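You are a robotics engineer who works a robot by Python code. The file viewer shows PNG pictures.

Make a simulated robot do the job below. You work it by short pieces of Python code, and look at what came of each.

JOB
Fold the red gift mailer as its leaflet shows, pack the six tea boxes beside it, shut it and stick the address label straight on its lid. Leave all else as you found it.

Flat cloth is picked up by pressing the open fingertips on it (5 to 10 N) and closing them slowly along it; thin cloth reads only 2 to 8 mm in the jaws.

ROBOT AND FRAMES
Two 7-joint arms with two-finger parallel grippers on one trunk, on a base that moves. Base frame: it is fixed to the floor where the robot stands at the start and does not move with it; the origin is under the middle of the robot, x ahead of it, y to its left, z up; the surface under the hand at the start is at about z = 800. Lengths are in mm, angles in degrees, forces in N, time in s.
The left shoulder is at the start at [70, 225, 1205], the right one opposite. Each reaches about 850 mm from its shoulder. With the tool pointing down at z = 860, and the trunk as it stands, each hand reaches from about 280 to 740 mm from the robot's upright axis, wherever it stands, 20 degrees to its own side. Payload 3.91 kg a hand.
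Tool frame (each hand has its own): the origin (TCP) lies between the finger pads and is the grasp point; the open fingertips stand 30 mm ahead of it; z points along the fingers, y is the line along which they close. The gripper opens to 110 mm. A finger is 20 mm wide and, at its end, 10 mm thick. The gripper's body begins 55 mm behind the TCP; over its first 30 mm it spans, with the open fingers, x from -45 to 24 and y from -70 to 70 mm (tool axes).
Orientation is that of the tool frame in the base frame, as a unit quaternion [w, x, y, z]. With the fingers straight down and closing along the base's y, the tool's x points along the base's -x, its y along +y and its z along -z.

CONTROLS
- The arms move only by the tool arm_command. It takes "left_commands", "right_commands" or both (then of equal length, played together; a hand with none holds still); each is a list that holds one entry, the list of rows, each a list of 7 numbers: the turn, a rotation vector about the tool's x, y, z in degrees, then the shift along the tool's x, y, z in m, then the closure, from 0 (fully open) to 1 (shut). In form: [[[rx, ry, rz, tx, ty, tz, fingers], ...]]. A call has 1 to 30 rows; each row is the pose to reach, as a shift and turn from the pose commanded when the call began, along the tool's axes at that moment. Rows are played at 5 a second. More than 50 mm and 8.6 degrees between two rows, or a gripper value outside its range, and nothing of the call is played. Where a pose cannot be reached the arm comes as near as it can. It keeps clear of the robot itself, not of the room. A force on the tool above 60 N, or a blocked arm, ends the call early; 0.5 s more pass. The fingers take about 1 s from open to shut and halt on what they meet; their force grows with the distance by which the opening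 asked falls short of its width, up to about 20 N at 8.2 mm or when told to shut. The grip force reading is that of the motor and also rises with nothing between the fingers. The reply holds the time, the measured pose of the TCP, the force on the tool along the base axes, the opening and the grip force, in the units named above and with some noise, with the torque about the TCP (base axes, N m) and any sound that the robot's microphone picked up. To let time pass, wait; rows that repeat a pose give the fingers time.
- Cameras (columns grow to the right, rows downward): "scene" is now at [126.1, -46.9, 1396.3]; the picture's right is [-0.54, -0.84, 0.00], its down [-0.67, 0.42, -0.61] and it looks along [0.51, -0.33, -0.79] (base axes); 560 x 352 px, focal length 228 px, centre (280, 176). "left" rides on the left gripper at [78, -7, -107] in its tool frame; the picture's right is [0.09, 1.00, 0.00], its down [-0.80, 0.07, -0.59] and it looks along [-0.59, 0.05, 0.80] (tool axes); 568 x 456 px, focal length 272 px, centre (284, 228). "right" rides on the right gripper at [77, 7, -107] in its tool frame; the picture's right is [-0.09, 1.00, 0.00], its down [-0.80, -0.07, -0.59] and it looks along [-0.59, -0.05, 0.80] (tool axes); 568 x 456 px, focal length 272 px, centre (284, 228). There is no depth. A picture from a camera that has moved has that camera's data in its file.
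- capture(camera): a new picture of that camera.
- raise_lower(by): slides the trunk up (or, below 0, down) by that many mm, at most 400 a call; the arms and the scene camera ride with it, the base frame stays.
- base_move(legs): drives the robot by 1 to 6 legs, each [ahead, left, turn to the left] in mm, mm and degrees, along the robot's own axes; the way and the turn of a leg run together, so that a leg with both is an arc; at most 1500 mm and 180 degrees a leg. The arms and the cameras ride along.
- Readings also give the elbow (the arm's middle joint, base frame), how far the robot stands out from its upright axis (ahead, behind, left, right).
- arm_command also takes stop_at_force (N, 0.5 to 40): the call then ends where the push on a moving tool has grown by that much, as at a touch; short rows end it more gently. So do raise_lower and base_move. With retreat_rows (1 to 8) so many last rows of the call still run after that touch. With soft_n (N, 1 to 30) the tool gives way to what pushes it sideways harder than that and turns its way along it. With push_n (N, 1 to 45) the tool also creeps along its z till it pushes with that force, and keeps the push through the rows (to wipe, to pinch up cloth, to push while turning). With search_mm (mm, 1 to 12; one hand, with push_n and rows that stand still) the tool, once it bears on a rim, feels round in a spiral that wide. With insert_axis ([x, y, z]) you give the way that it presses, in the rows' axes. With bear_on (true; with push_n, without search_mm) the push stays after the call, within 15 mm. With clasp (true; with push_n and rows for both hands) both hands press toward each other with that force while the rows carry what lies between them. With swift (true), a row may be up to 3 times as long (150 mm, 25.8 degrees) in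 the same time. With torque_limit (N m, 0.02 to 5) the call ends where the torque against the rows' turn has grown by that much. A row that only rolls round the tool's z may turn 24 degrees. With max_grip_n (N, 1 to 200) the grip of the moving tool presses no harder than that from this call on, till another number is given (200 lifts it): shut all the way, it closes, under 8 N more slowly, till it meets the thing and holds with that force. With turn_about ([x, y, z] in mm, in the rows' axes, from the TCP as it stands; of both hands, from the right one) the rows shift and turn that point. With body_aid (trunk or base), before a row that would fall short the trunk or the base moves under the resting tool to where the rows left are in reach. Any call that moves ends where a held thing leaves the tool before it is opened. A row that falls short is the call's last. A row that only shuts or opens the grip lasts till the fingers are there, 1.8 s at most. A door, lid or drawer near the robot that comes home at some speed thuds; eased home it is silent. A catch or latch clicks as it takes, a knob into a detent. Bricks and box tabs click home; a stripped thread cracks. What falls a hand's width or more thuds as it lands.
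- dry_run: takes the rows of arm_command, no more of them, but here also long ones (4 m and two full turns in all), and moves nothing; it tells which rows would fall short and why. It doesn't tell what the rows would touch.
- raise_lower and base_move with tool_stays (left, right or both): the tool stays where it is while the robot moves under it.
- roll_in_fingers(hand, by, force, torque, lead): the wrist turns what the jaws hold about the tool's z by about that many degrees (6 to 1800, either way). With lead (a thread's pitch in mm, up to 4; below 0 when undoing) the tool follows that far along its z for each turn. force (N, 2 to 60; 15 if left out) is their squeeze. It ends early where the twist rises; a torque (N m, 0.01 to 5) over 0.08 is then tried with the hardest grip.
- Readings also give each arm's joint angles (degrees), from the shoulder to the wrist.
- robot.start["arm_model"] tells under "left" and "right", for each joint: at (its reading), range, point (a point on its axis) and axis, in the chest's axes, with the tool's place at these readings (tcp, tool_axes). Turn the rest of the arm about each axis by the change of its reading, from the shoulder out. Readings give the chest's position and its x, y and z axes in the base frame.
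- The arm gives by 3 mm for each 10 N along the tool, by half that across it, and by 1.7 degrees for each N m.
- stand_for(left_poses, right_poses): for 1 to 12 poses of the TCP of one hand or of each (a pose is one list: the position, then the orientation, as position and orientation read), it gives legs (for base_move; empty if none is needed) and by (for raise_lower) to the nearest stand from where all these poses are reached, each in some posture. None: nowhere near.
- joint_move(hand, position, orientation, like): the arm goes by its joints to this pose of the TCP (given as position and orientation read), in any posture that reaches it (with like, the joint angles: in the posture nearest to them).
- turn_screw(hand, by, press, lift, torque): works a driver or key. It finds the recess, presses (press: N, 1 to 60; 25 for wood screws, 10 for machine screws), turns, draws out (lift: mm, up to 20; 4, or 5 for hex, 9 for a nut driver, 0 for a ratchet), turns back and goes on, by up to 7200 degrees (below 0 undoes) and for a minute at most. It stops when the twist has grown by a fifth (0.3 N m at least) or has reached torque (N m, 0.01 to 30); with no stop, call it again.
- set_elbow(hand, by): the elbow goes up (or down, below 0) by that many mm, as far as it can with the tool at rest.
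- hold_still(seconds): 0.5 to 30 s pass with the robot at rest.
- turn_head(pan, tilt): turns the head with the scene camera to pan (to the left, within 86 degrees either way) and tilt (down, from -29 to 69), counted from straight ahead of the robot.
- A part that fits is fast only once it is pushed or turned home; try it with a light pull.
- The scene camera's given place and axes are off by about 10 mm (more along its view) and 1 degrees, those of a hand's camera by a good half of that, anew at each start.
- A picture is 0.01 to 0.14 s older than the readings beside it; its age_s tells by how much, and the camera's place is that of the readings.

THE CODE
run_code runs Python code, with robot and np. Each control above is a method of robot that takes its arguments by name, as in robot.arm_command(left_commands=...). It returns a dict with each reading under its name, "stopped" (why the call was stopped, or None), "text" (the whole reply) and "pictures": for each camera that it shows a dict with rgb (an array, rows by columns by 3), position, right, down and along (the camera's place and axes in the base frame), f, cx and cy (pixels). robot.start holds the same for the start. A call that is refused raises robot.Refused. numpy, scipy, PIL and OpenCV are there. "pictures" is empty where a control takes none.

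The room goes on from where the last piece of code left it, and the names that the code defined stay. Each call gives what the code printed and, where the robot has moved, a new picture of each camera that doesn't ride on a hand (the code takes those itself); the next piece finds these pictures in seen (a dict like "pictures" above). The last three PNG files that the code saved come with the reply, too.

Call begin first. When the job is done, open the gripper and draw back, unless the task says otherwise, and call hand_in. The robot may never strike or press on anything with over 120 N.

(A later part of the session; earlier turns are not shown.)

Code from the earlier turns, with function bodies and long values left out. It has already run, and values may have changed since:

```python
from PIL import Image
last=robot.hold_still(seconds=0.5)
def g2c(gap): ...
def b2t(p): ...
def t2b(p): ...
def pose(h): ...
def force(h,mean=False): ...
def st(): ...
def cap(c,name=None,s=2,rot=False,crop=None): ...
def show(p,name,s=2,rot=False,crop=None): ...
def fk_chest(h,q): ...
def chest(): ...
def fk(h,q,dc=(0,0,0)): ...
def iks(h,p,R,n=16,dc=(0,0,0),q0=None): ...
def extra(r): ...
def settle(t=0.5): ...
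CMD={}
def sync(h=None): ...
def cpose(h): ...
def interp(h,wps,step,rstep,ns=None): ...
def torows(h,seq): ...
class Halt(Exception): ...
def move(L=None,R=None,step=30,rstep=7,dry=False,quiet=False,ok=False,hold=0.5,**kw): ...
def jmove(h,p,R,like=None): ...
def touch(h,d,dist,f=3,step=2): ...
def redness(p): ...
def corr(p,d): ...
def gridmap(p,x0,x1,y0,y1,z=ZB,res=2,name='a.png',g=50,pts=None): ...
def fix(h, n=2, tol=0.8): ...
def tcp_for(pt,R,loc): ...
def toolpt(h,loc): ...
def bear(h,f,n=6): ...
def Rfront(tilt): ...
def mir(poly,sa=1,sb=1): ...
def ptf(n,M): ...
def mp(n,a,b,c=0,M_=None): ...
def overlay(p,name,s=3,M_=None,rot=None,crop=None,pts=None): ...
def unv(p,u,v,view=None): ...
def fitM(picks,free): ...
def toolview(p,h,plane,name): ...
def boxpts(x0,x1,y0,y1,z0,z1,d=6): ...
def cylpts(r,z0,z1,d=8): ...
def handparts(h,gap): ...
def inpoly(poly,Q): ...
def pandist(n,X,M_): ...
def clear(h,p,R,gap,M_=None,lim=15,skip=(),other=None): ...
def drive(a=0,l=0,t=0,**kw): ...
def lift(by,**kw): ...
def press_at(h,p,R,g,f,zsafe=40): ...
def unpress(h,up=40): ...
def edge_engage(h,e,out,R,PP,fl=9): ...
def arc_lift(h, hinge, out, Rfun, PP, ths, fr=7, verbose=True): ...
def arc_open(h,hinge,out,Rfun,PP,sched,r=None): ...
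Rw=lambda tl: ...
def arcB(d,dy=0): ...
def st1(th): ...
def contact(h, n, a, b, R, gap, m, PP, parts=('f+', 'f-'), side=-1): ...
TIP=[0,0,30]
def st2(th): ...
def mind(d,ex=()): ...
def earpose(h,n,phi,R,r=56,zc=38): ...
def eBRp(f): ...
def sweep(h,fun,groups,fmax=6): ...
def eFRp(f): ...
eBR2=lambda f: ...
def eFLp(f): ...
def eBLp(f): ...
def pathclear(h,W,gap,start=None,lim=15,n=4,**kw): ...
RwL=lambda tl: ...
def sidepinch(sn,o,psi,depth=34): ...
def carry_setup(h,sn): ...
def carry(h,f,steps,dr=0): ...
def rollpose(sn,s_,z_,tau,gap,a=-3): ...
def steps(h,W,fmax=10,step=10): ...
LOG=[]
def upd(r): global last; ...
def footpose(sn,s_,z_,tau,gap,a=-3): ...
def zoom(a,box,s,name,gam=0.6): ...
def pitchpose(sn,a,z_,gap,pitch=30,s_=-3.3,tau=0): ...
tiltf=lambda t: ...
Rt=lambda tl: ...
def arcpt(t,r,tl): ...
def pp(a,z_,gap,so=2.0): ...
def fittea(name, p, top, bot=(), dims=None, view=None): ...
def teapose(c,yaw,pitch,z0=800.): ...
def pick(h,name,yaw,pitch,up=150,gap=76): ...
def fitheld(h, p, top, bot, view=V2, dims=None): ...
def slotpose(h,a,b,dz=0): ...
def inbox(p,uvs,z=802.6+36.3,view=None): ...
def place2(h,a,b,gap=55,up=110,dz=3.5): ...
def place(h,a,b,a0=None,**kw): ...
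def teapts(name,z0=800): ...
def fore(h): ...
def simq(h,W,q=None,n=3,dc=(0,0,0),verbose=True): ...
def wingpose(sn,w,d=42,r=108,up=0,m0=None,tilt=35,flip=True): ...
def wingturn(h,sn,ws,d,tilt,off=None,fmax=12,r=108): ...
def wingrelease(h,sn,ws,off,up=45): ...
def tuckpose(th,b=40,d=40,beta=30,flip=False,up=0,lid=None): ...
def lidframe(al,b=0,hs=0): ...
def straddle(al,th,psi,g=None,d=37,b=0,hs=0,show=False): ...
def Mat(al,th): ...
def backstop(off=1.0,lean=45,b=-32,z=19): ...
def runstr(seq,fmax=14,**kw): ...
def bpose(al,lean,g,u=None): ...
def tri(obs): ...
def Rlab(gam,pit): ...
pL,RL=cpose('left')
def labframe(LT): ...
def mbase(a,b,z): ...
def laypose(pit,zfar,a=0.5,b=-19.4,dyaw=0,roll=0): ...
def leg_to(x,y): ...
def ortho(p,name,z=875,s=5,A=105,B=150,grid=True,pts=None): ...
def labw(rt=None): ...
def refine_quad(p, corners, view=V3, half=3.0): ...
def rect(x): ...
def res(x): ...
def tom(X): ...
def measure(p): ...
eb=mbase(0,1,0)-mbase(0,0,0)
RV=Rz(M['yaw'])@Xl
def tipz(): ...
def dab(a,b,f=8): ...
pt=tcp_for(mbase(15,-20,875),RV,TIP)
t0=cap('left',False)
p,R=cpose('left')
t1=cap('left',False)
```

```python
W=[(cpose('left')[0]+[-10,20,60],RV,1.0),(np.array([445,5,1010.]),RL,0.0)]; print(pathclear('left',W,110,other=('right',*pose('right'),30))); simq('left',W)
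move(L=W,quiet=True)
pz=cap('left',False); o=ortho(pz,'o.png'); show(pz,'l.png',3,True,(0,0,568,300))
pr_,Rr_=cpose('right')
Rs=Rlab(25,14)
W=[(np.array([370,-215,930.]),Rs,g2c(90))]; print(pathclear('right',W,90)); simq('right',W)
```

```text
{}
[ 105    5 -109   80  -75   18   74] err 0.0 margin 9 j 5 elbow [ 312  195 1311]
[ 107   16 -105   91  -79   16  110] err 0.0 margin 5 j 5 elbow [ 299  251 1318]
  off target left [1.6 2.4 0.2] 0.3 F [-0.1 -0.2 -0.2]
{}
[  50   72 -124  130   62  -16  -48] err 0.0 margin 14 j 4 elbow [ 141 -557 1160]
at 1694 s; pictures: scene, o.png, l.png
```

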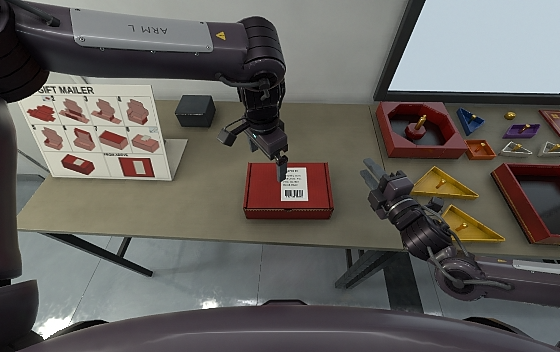

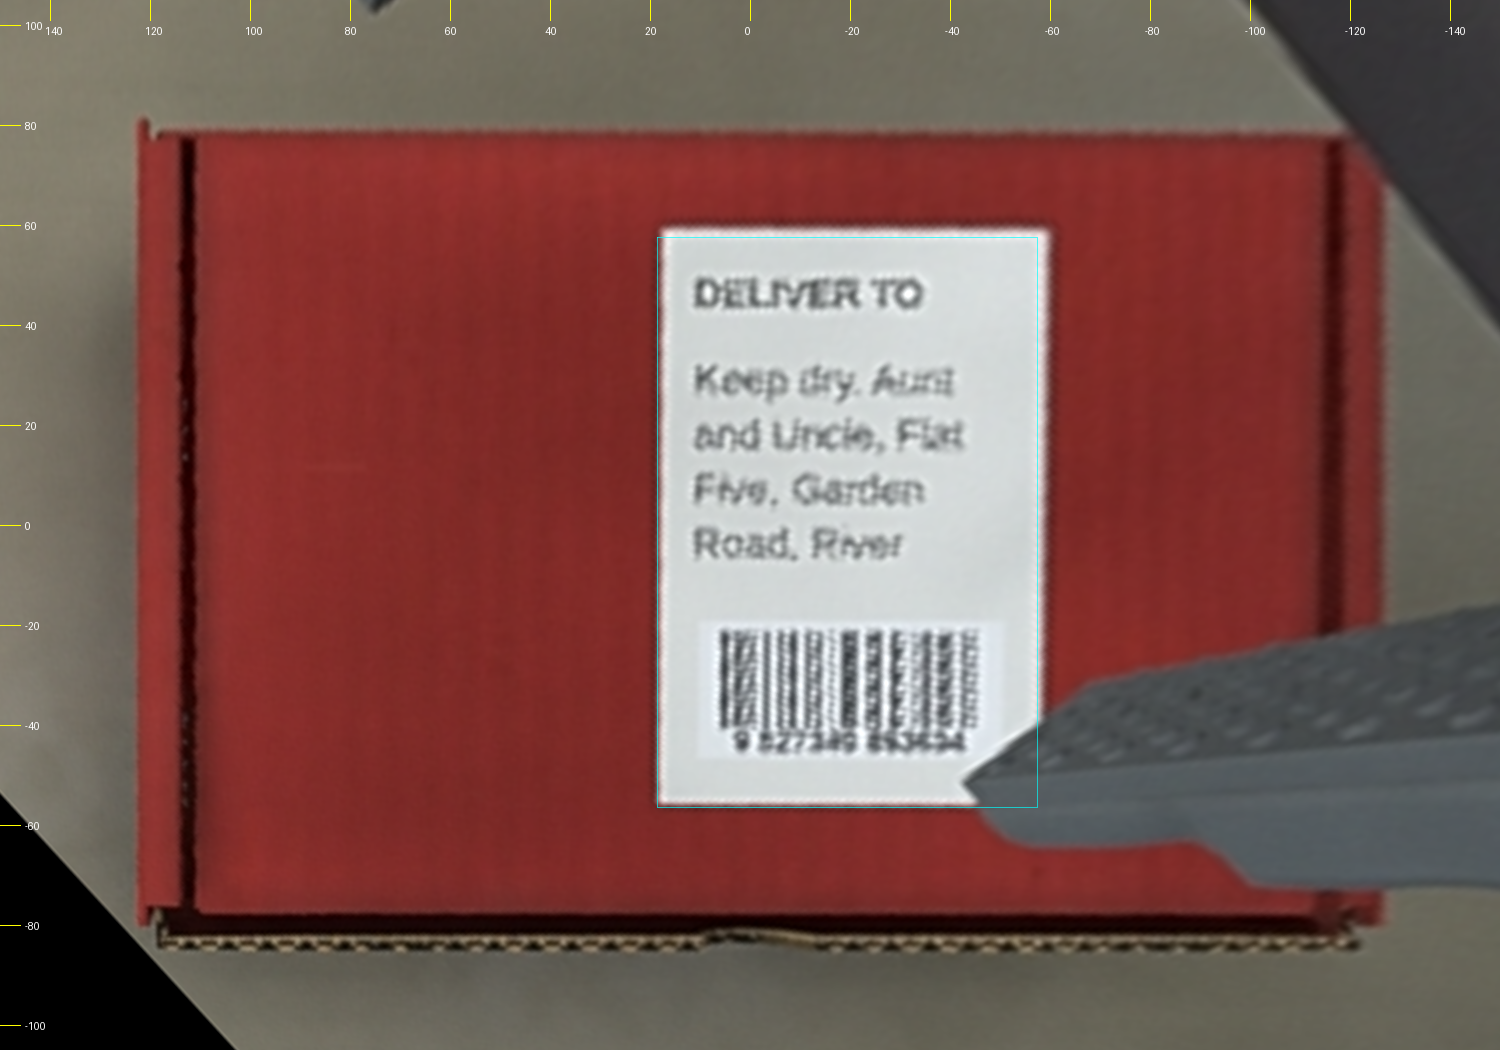

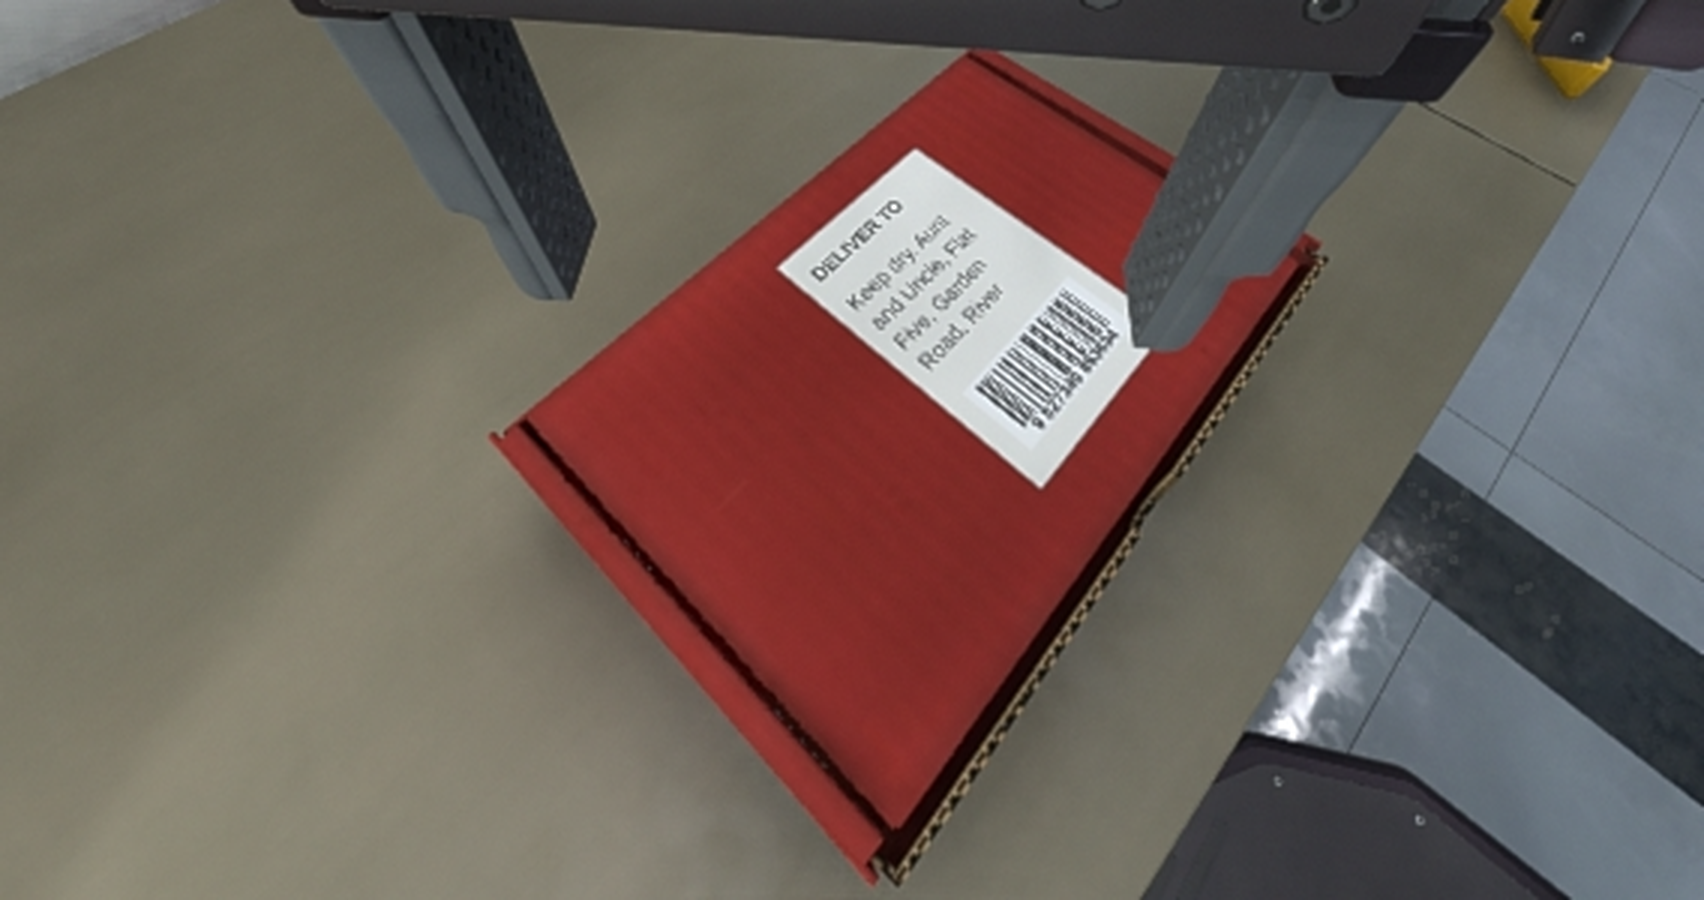

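```python
move(L=[(np.array([400,130,1030.]),RL,0.0)],quiet=True)
move(R=[(np.array([350,-190,935.]),Rs,g2c(100))],quiet=True)
prz=cap('right',False); show(prz,'r.png',3,True,(0,0,568,300))
print(last['left_joint angles'],last['right_joint angles'],force('right',True))
```

```text
off target left [2.6 2.5 1.9] 0.3 F [ 0.2 -0.2  0.2]
  off target right [-2.   2.7  1.6] 0.4 F [-0.2 -0.   0. ]
[122.4, 38.5, -118.6, 111.8, -73.7, 20.6, 106.4] [43.5, 67.9, -122.5, 134.0, 67.9, -17.7, -57.1] [-0.2 -0.   0. ]
at 1698 s; pictures: scene, r.png
```

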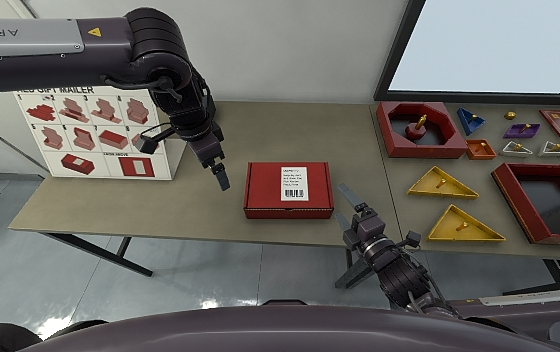

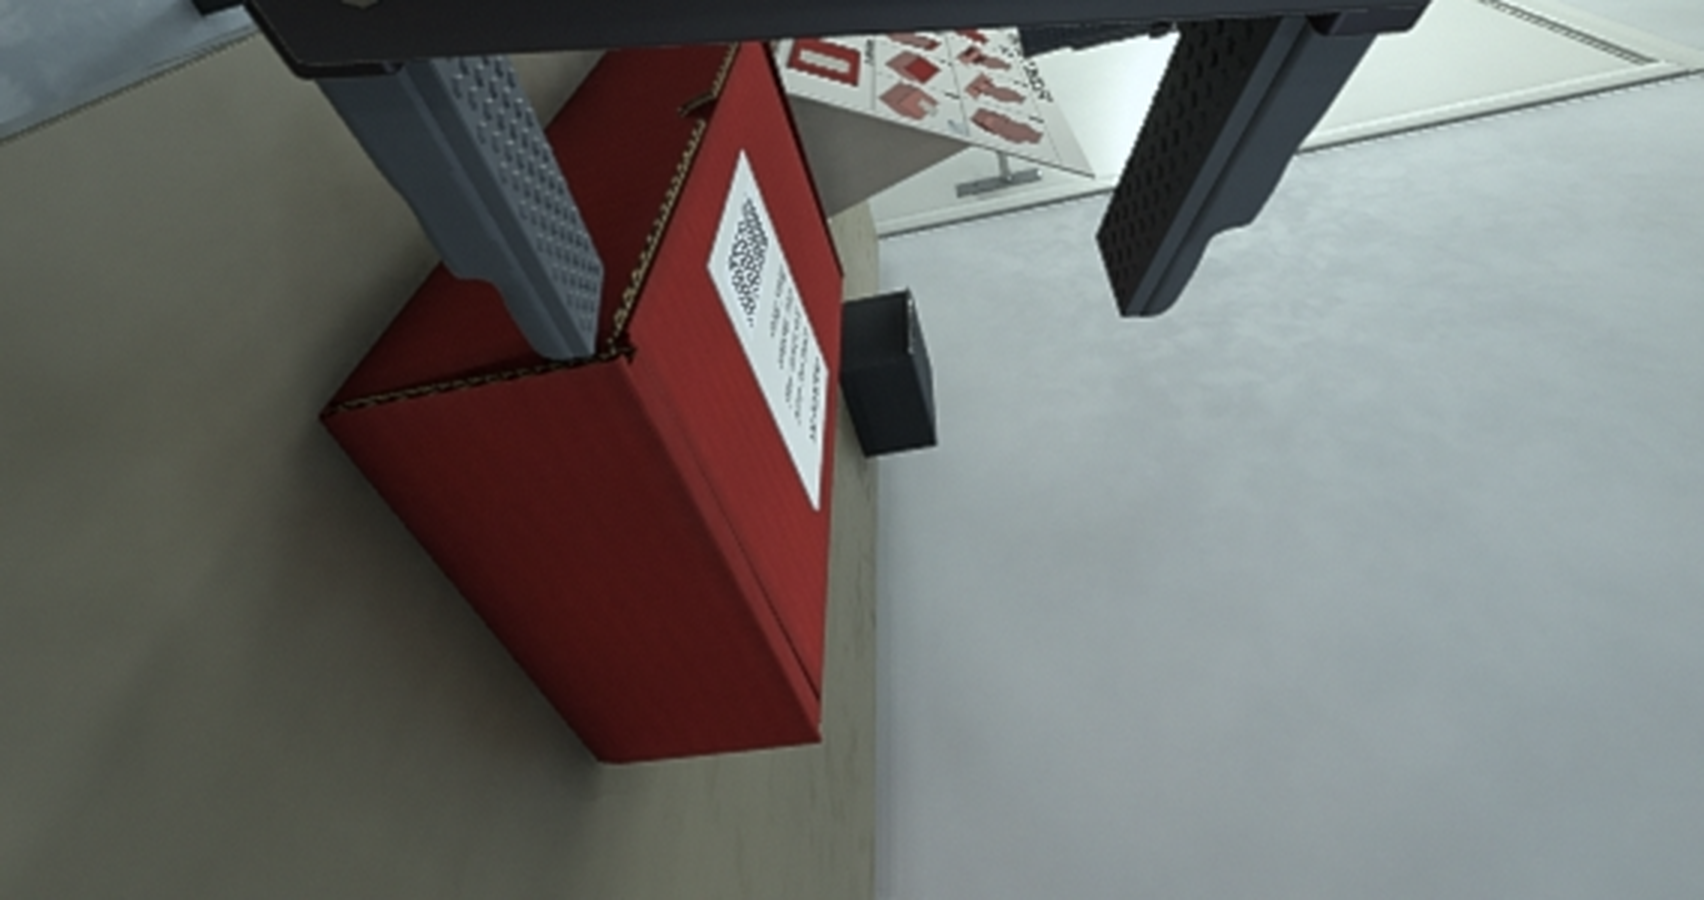

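```python
move(R=[(np.array([365,-240,1010.]),Rs,0.0)],quiet=True)
drive(*leg_to(-125,-60))
upd(robot.hold_still(seconds=10)); print(LOG,last['left_finger_gap'],last['right_finger_gap'],pose('left')[0],pose('right')[0])
sf=cap('scene','s.png',3)
Image.fromarray(np.asarray(robot.start['pictures']['scene']['rgb']).astype(np.uint8)).resize((1680,1056),Image.LANCZOS).save('start.png')
```

```text
STOP: right hand out of reach, approached as far as the arm can: row 4 (row 4: joint 4 at its end (1 is at the shoulder); short by 18.0 mm and 0.0 degrees)
Traceback (most recent call last):
  File "code226", line 1, in <module>
    move(R=[(np.array([365,-240,1010.]),Rs,0.0)],quiet=True)
    ~~~~^^^^^^^^^^^^^^^^^^^^^^^^^^^^^^^^^^^^^^^^^^^^^^^^^^^^
  File "code16", line 51, in move
    if bad and not ok and 'stop_at_force' not in kw: raise Halt(r['stopped'] or e)
                                                     ^^^^^^^^^^^^^^^^^^^^^^^^^^^^^
Halt: right hand out of reach, approached as far as the arm can: row 4 (row 4: joint 4 at its end (1 is at the shoulder); short by 18.0 mm and 0.0 degrees)
at 1699 s; pictures: scene
```

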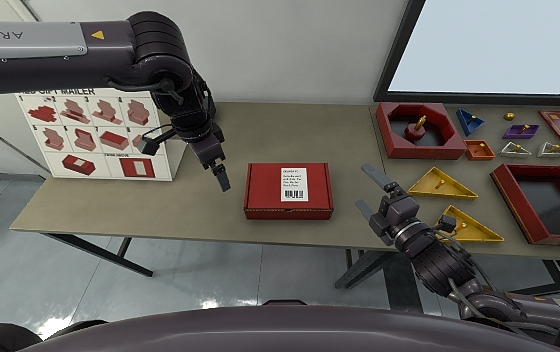

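```python
drive(*leg_to(-125,-60))
upd(robot.hold_still(seconds=10)); print(LOG,last['left_finger_gap'],last['right_finger_gap'],pose('left')[0],pose('right')[0])
sf=cap('scene','s.png',3)
Image.fromarray(np.asarray(robot.start['pictures']['scene']['rgb']).astype(np.uint8)).resize((1680,1056),Image.LANCZOS).save('start.png')
```

```text
None
robot [-125.8  -61.     0. ] 3.400000000000002
['heard: click, click', 'heard: click, click'] 110.0 107.7 [ 311.   129.7 1030.9] [ 268.7 -230.   997.9]
at 1711 s; pictures: scene, s.png, start.png
```

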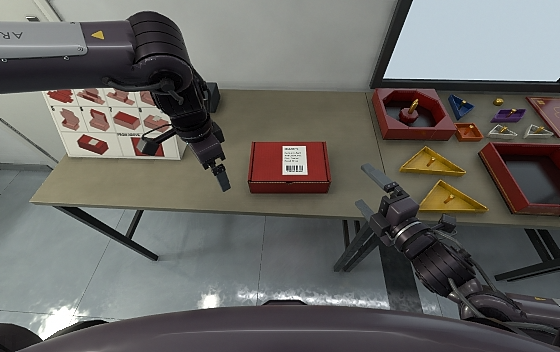

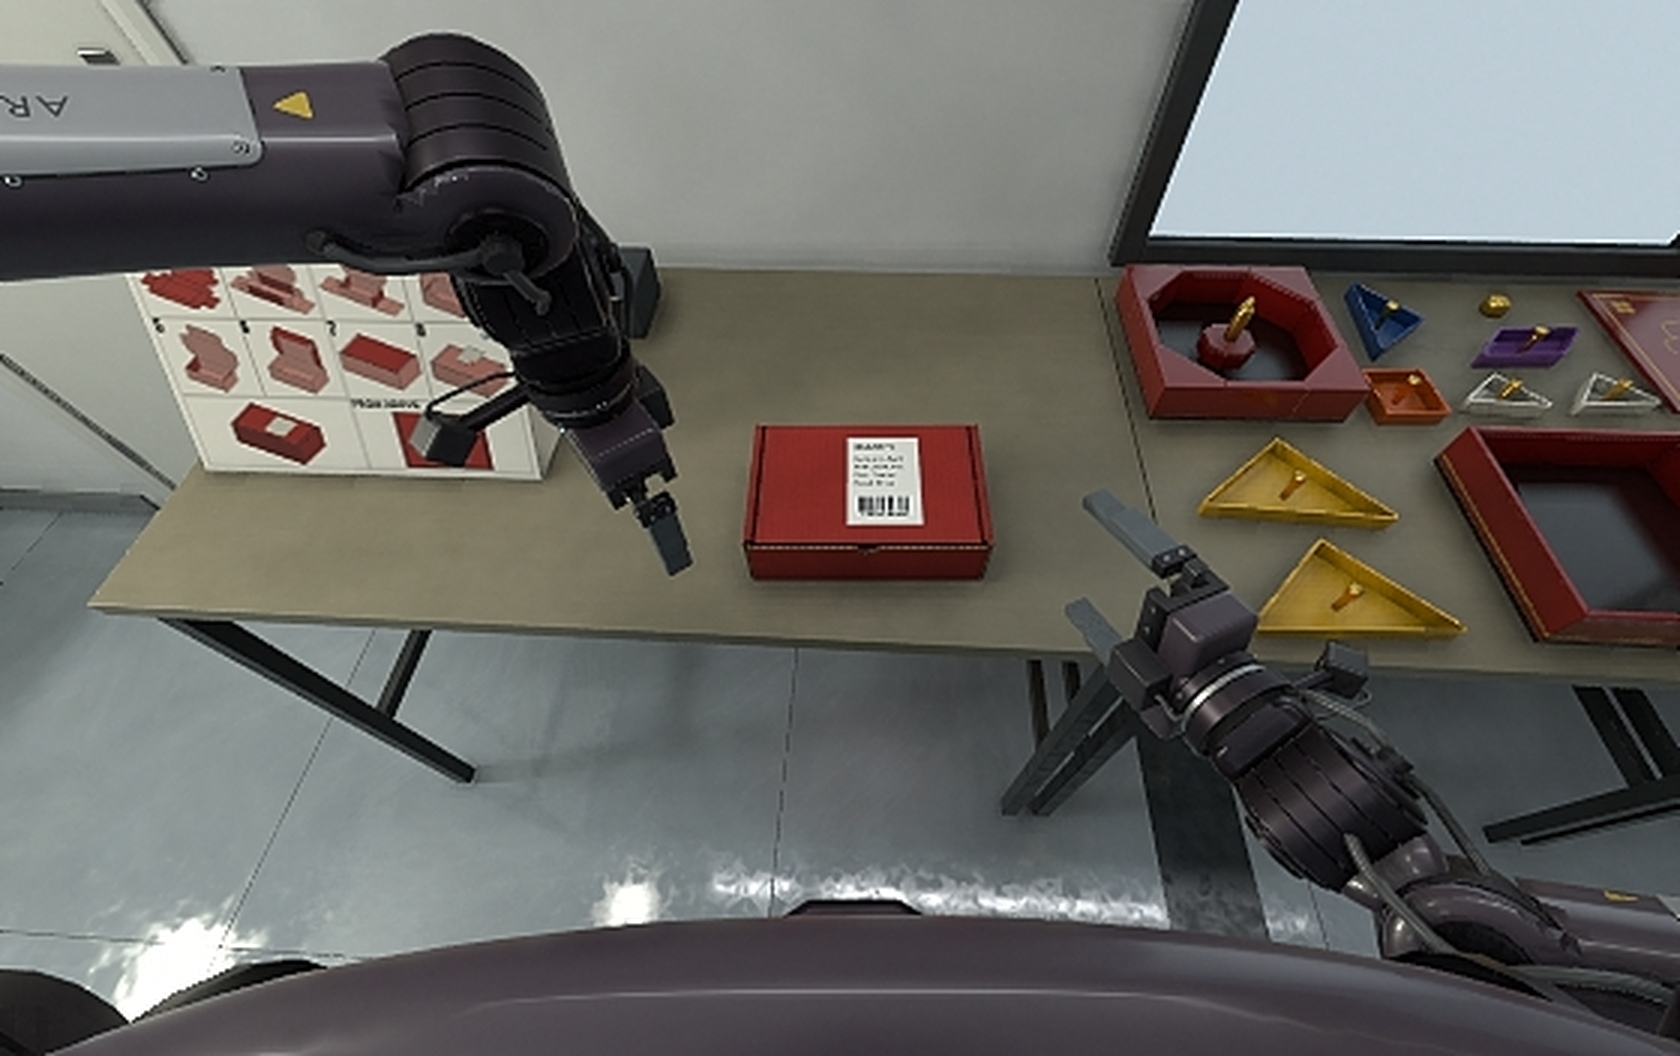

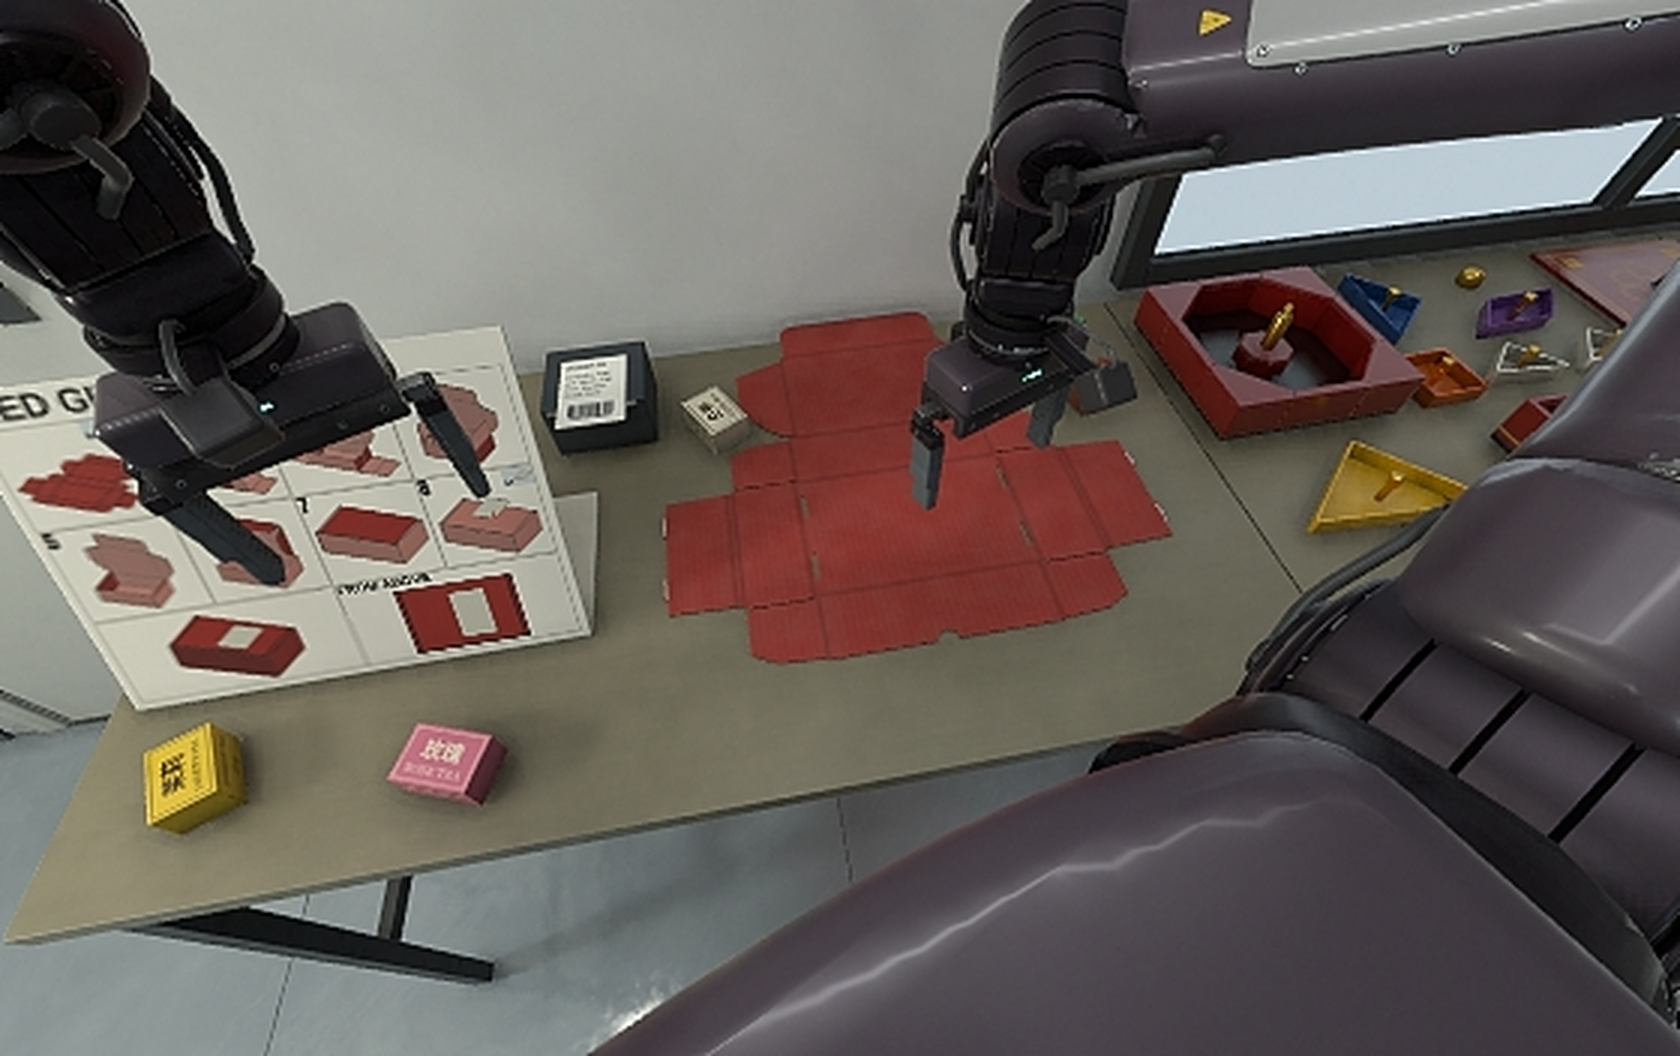

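Request:
hand_in()

```text
Handed in.
```

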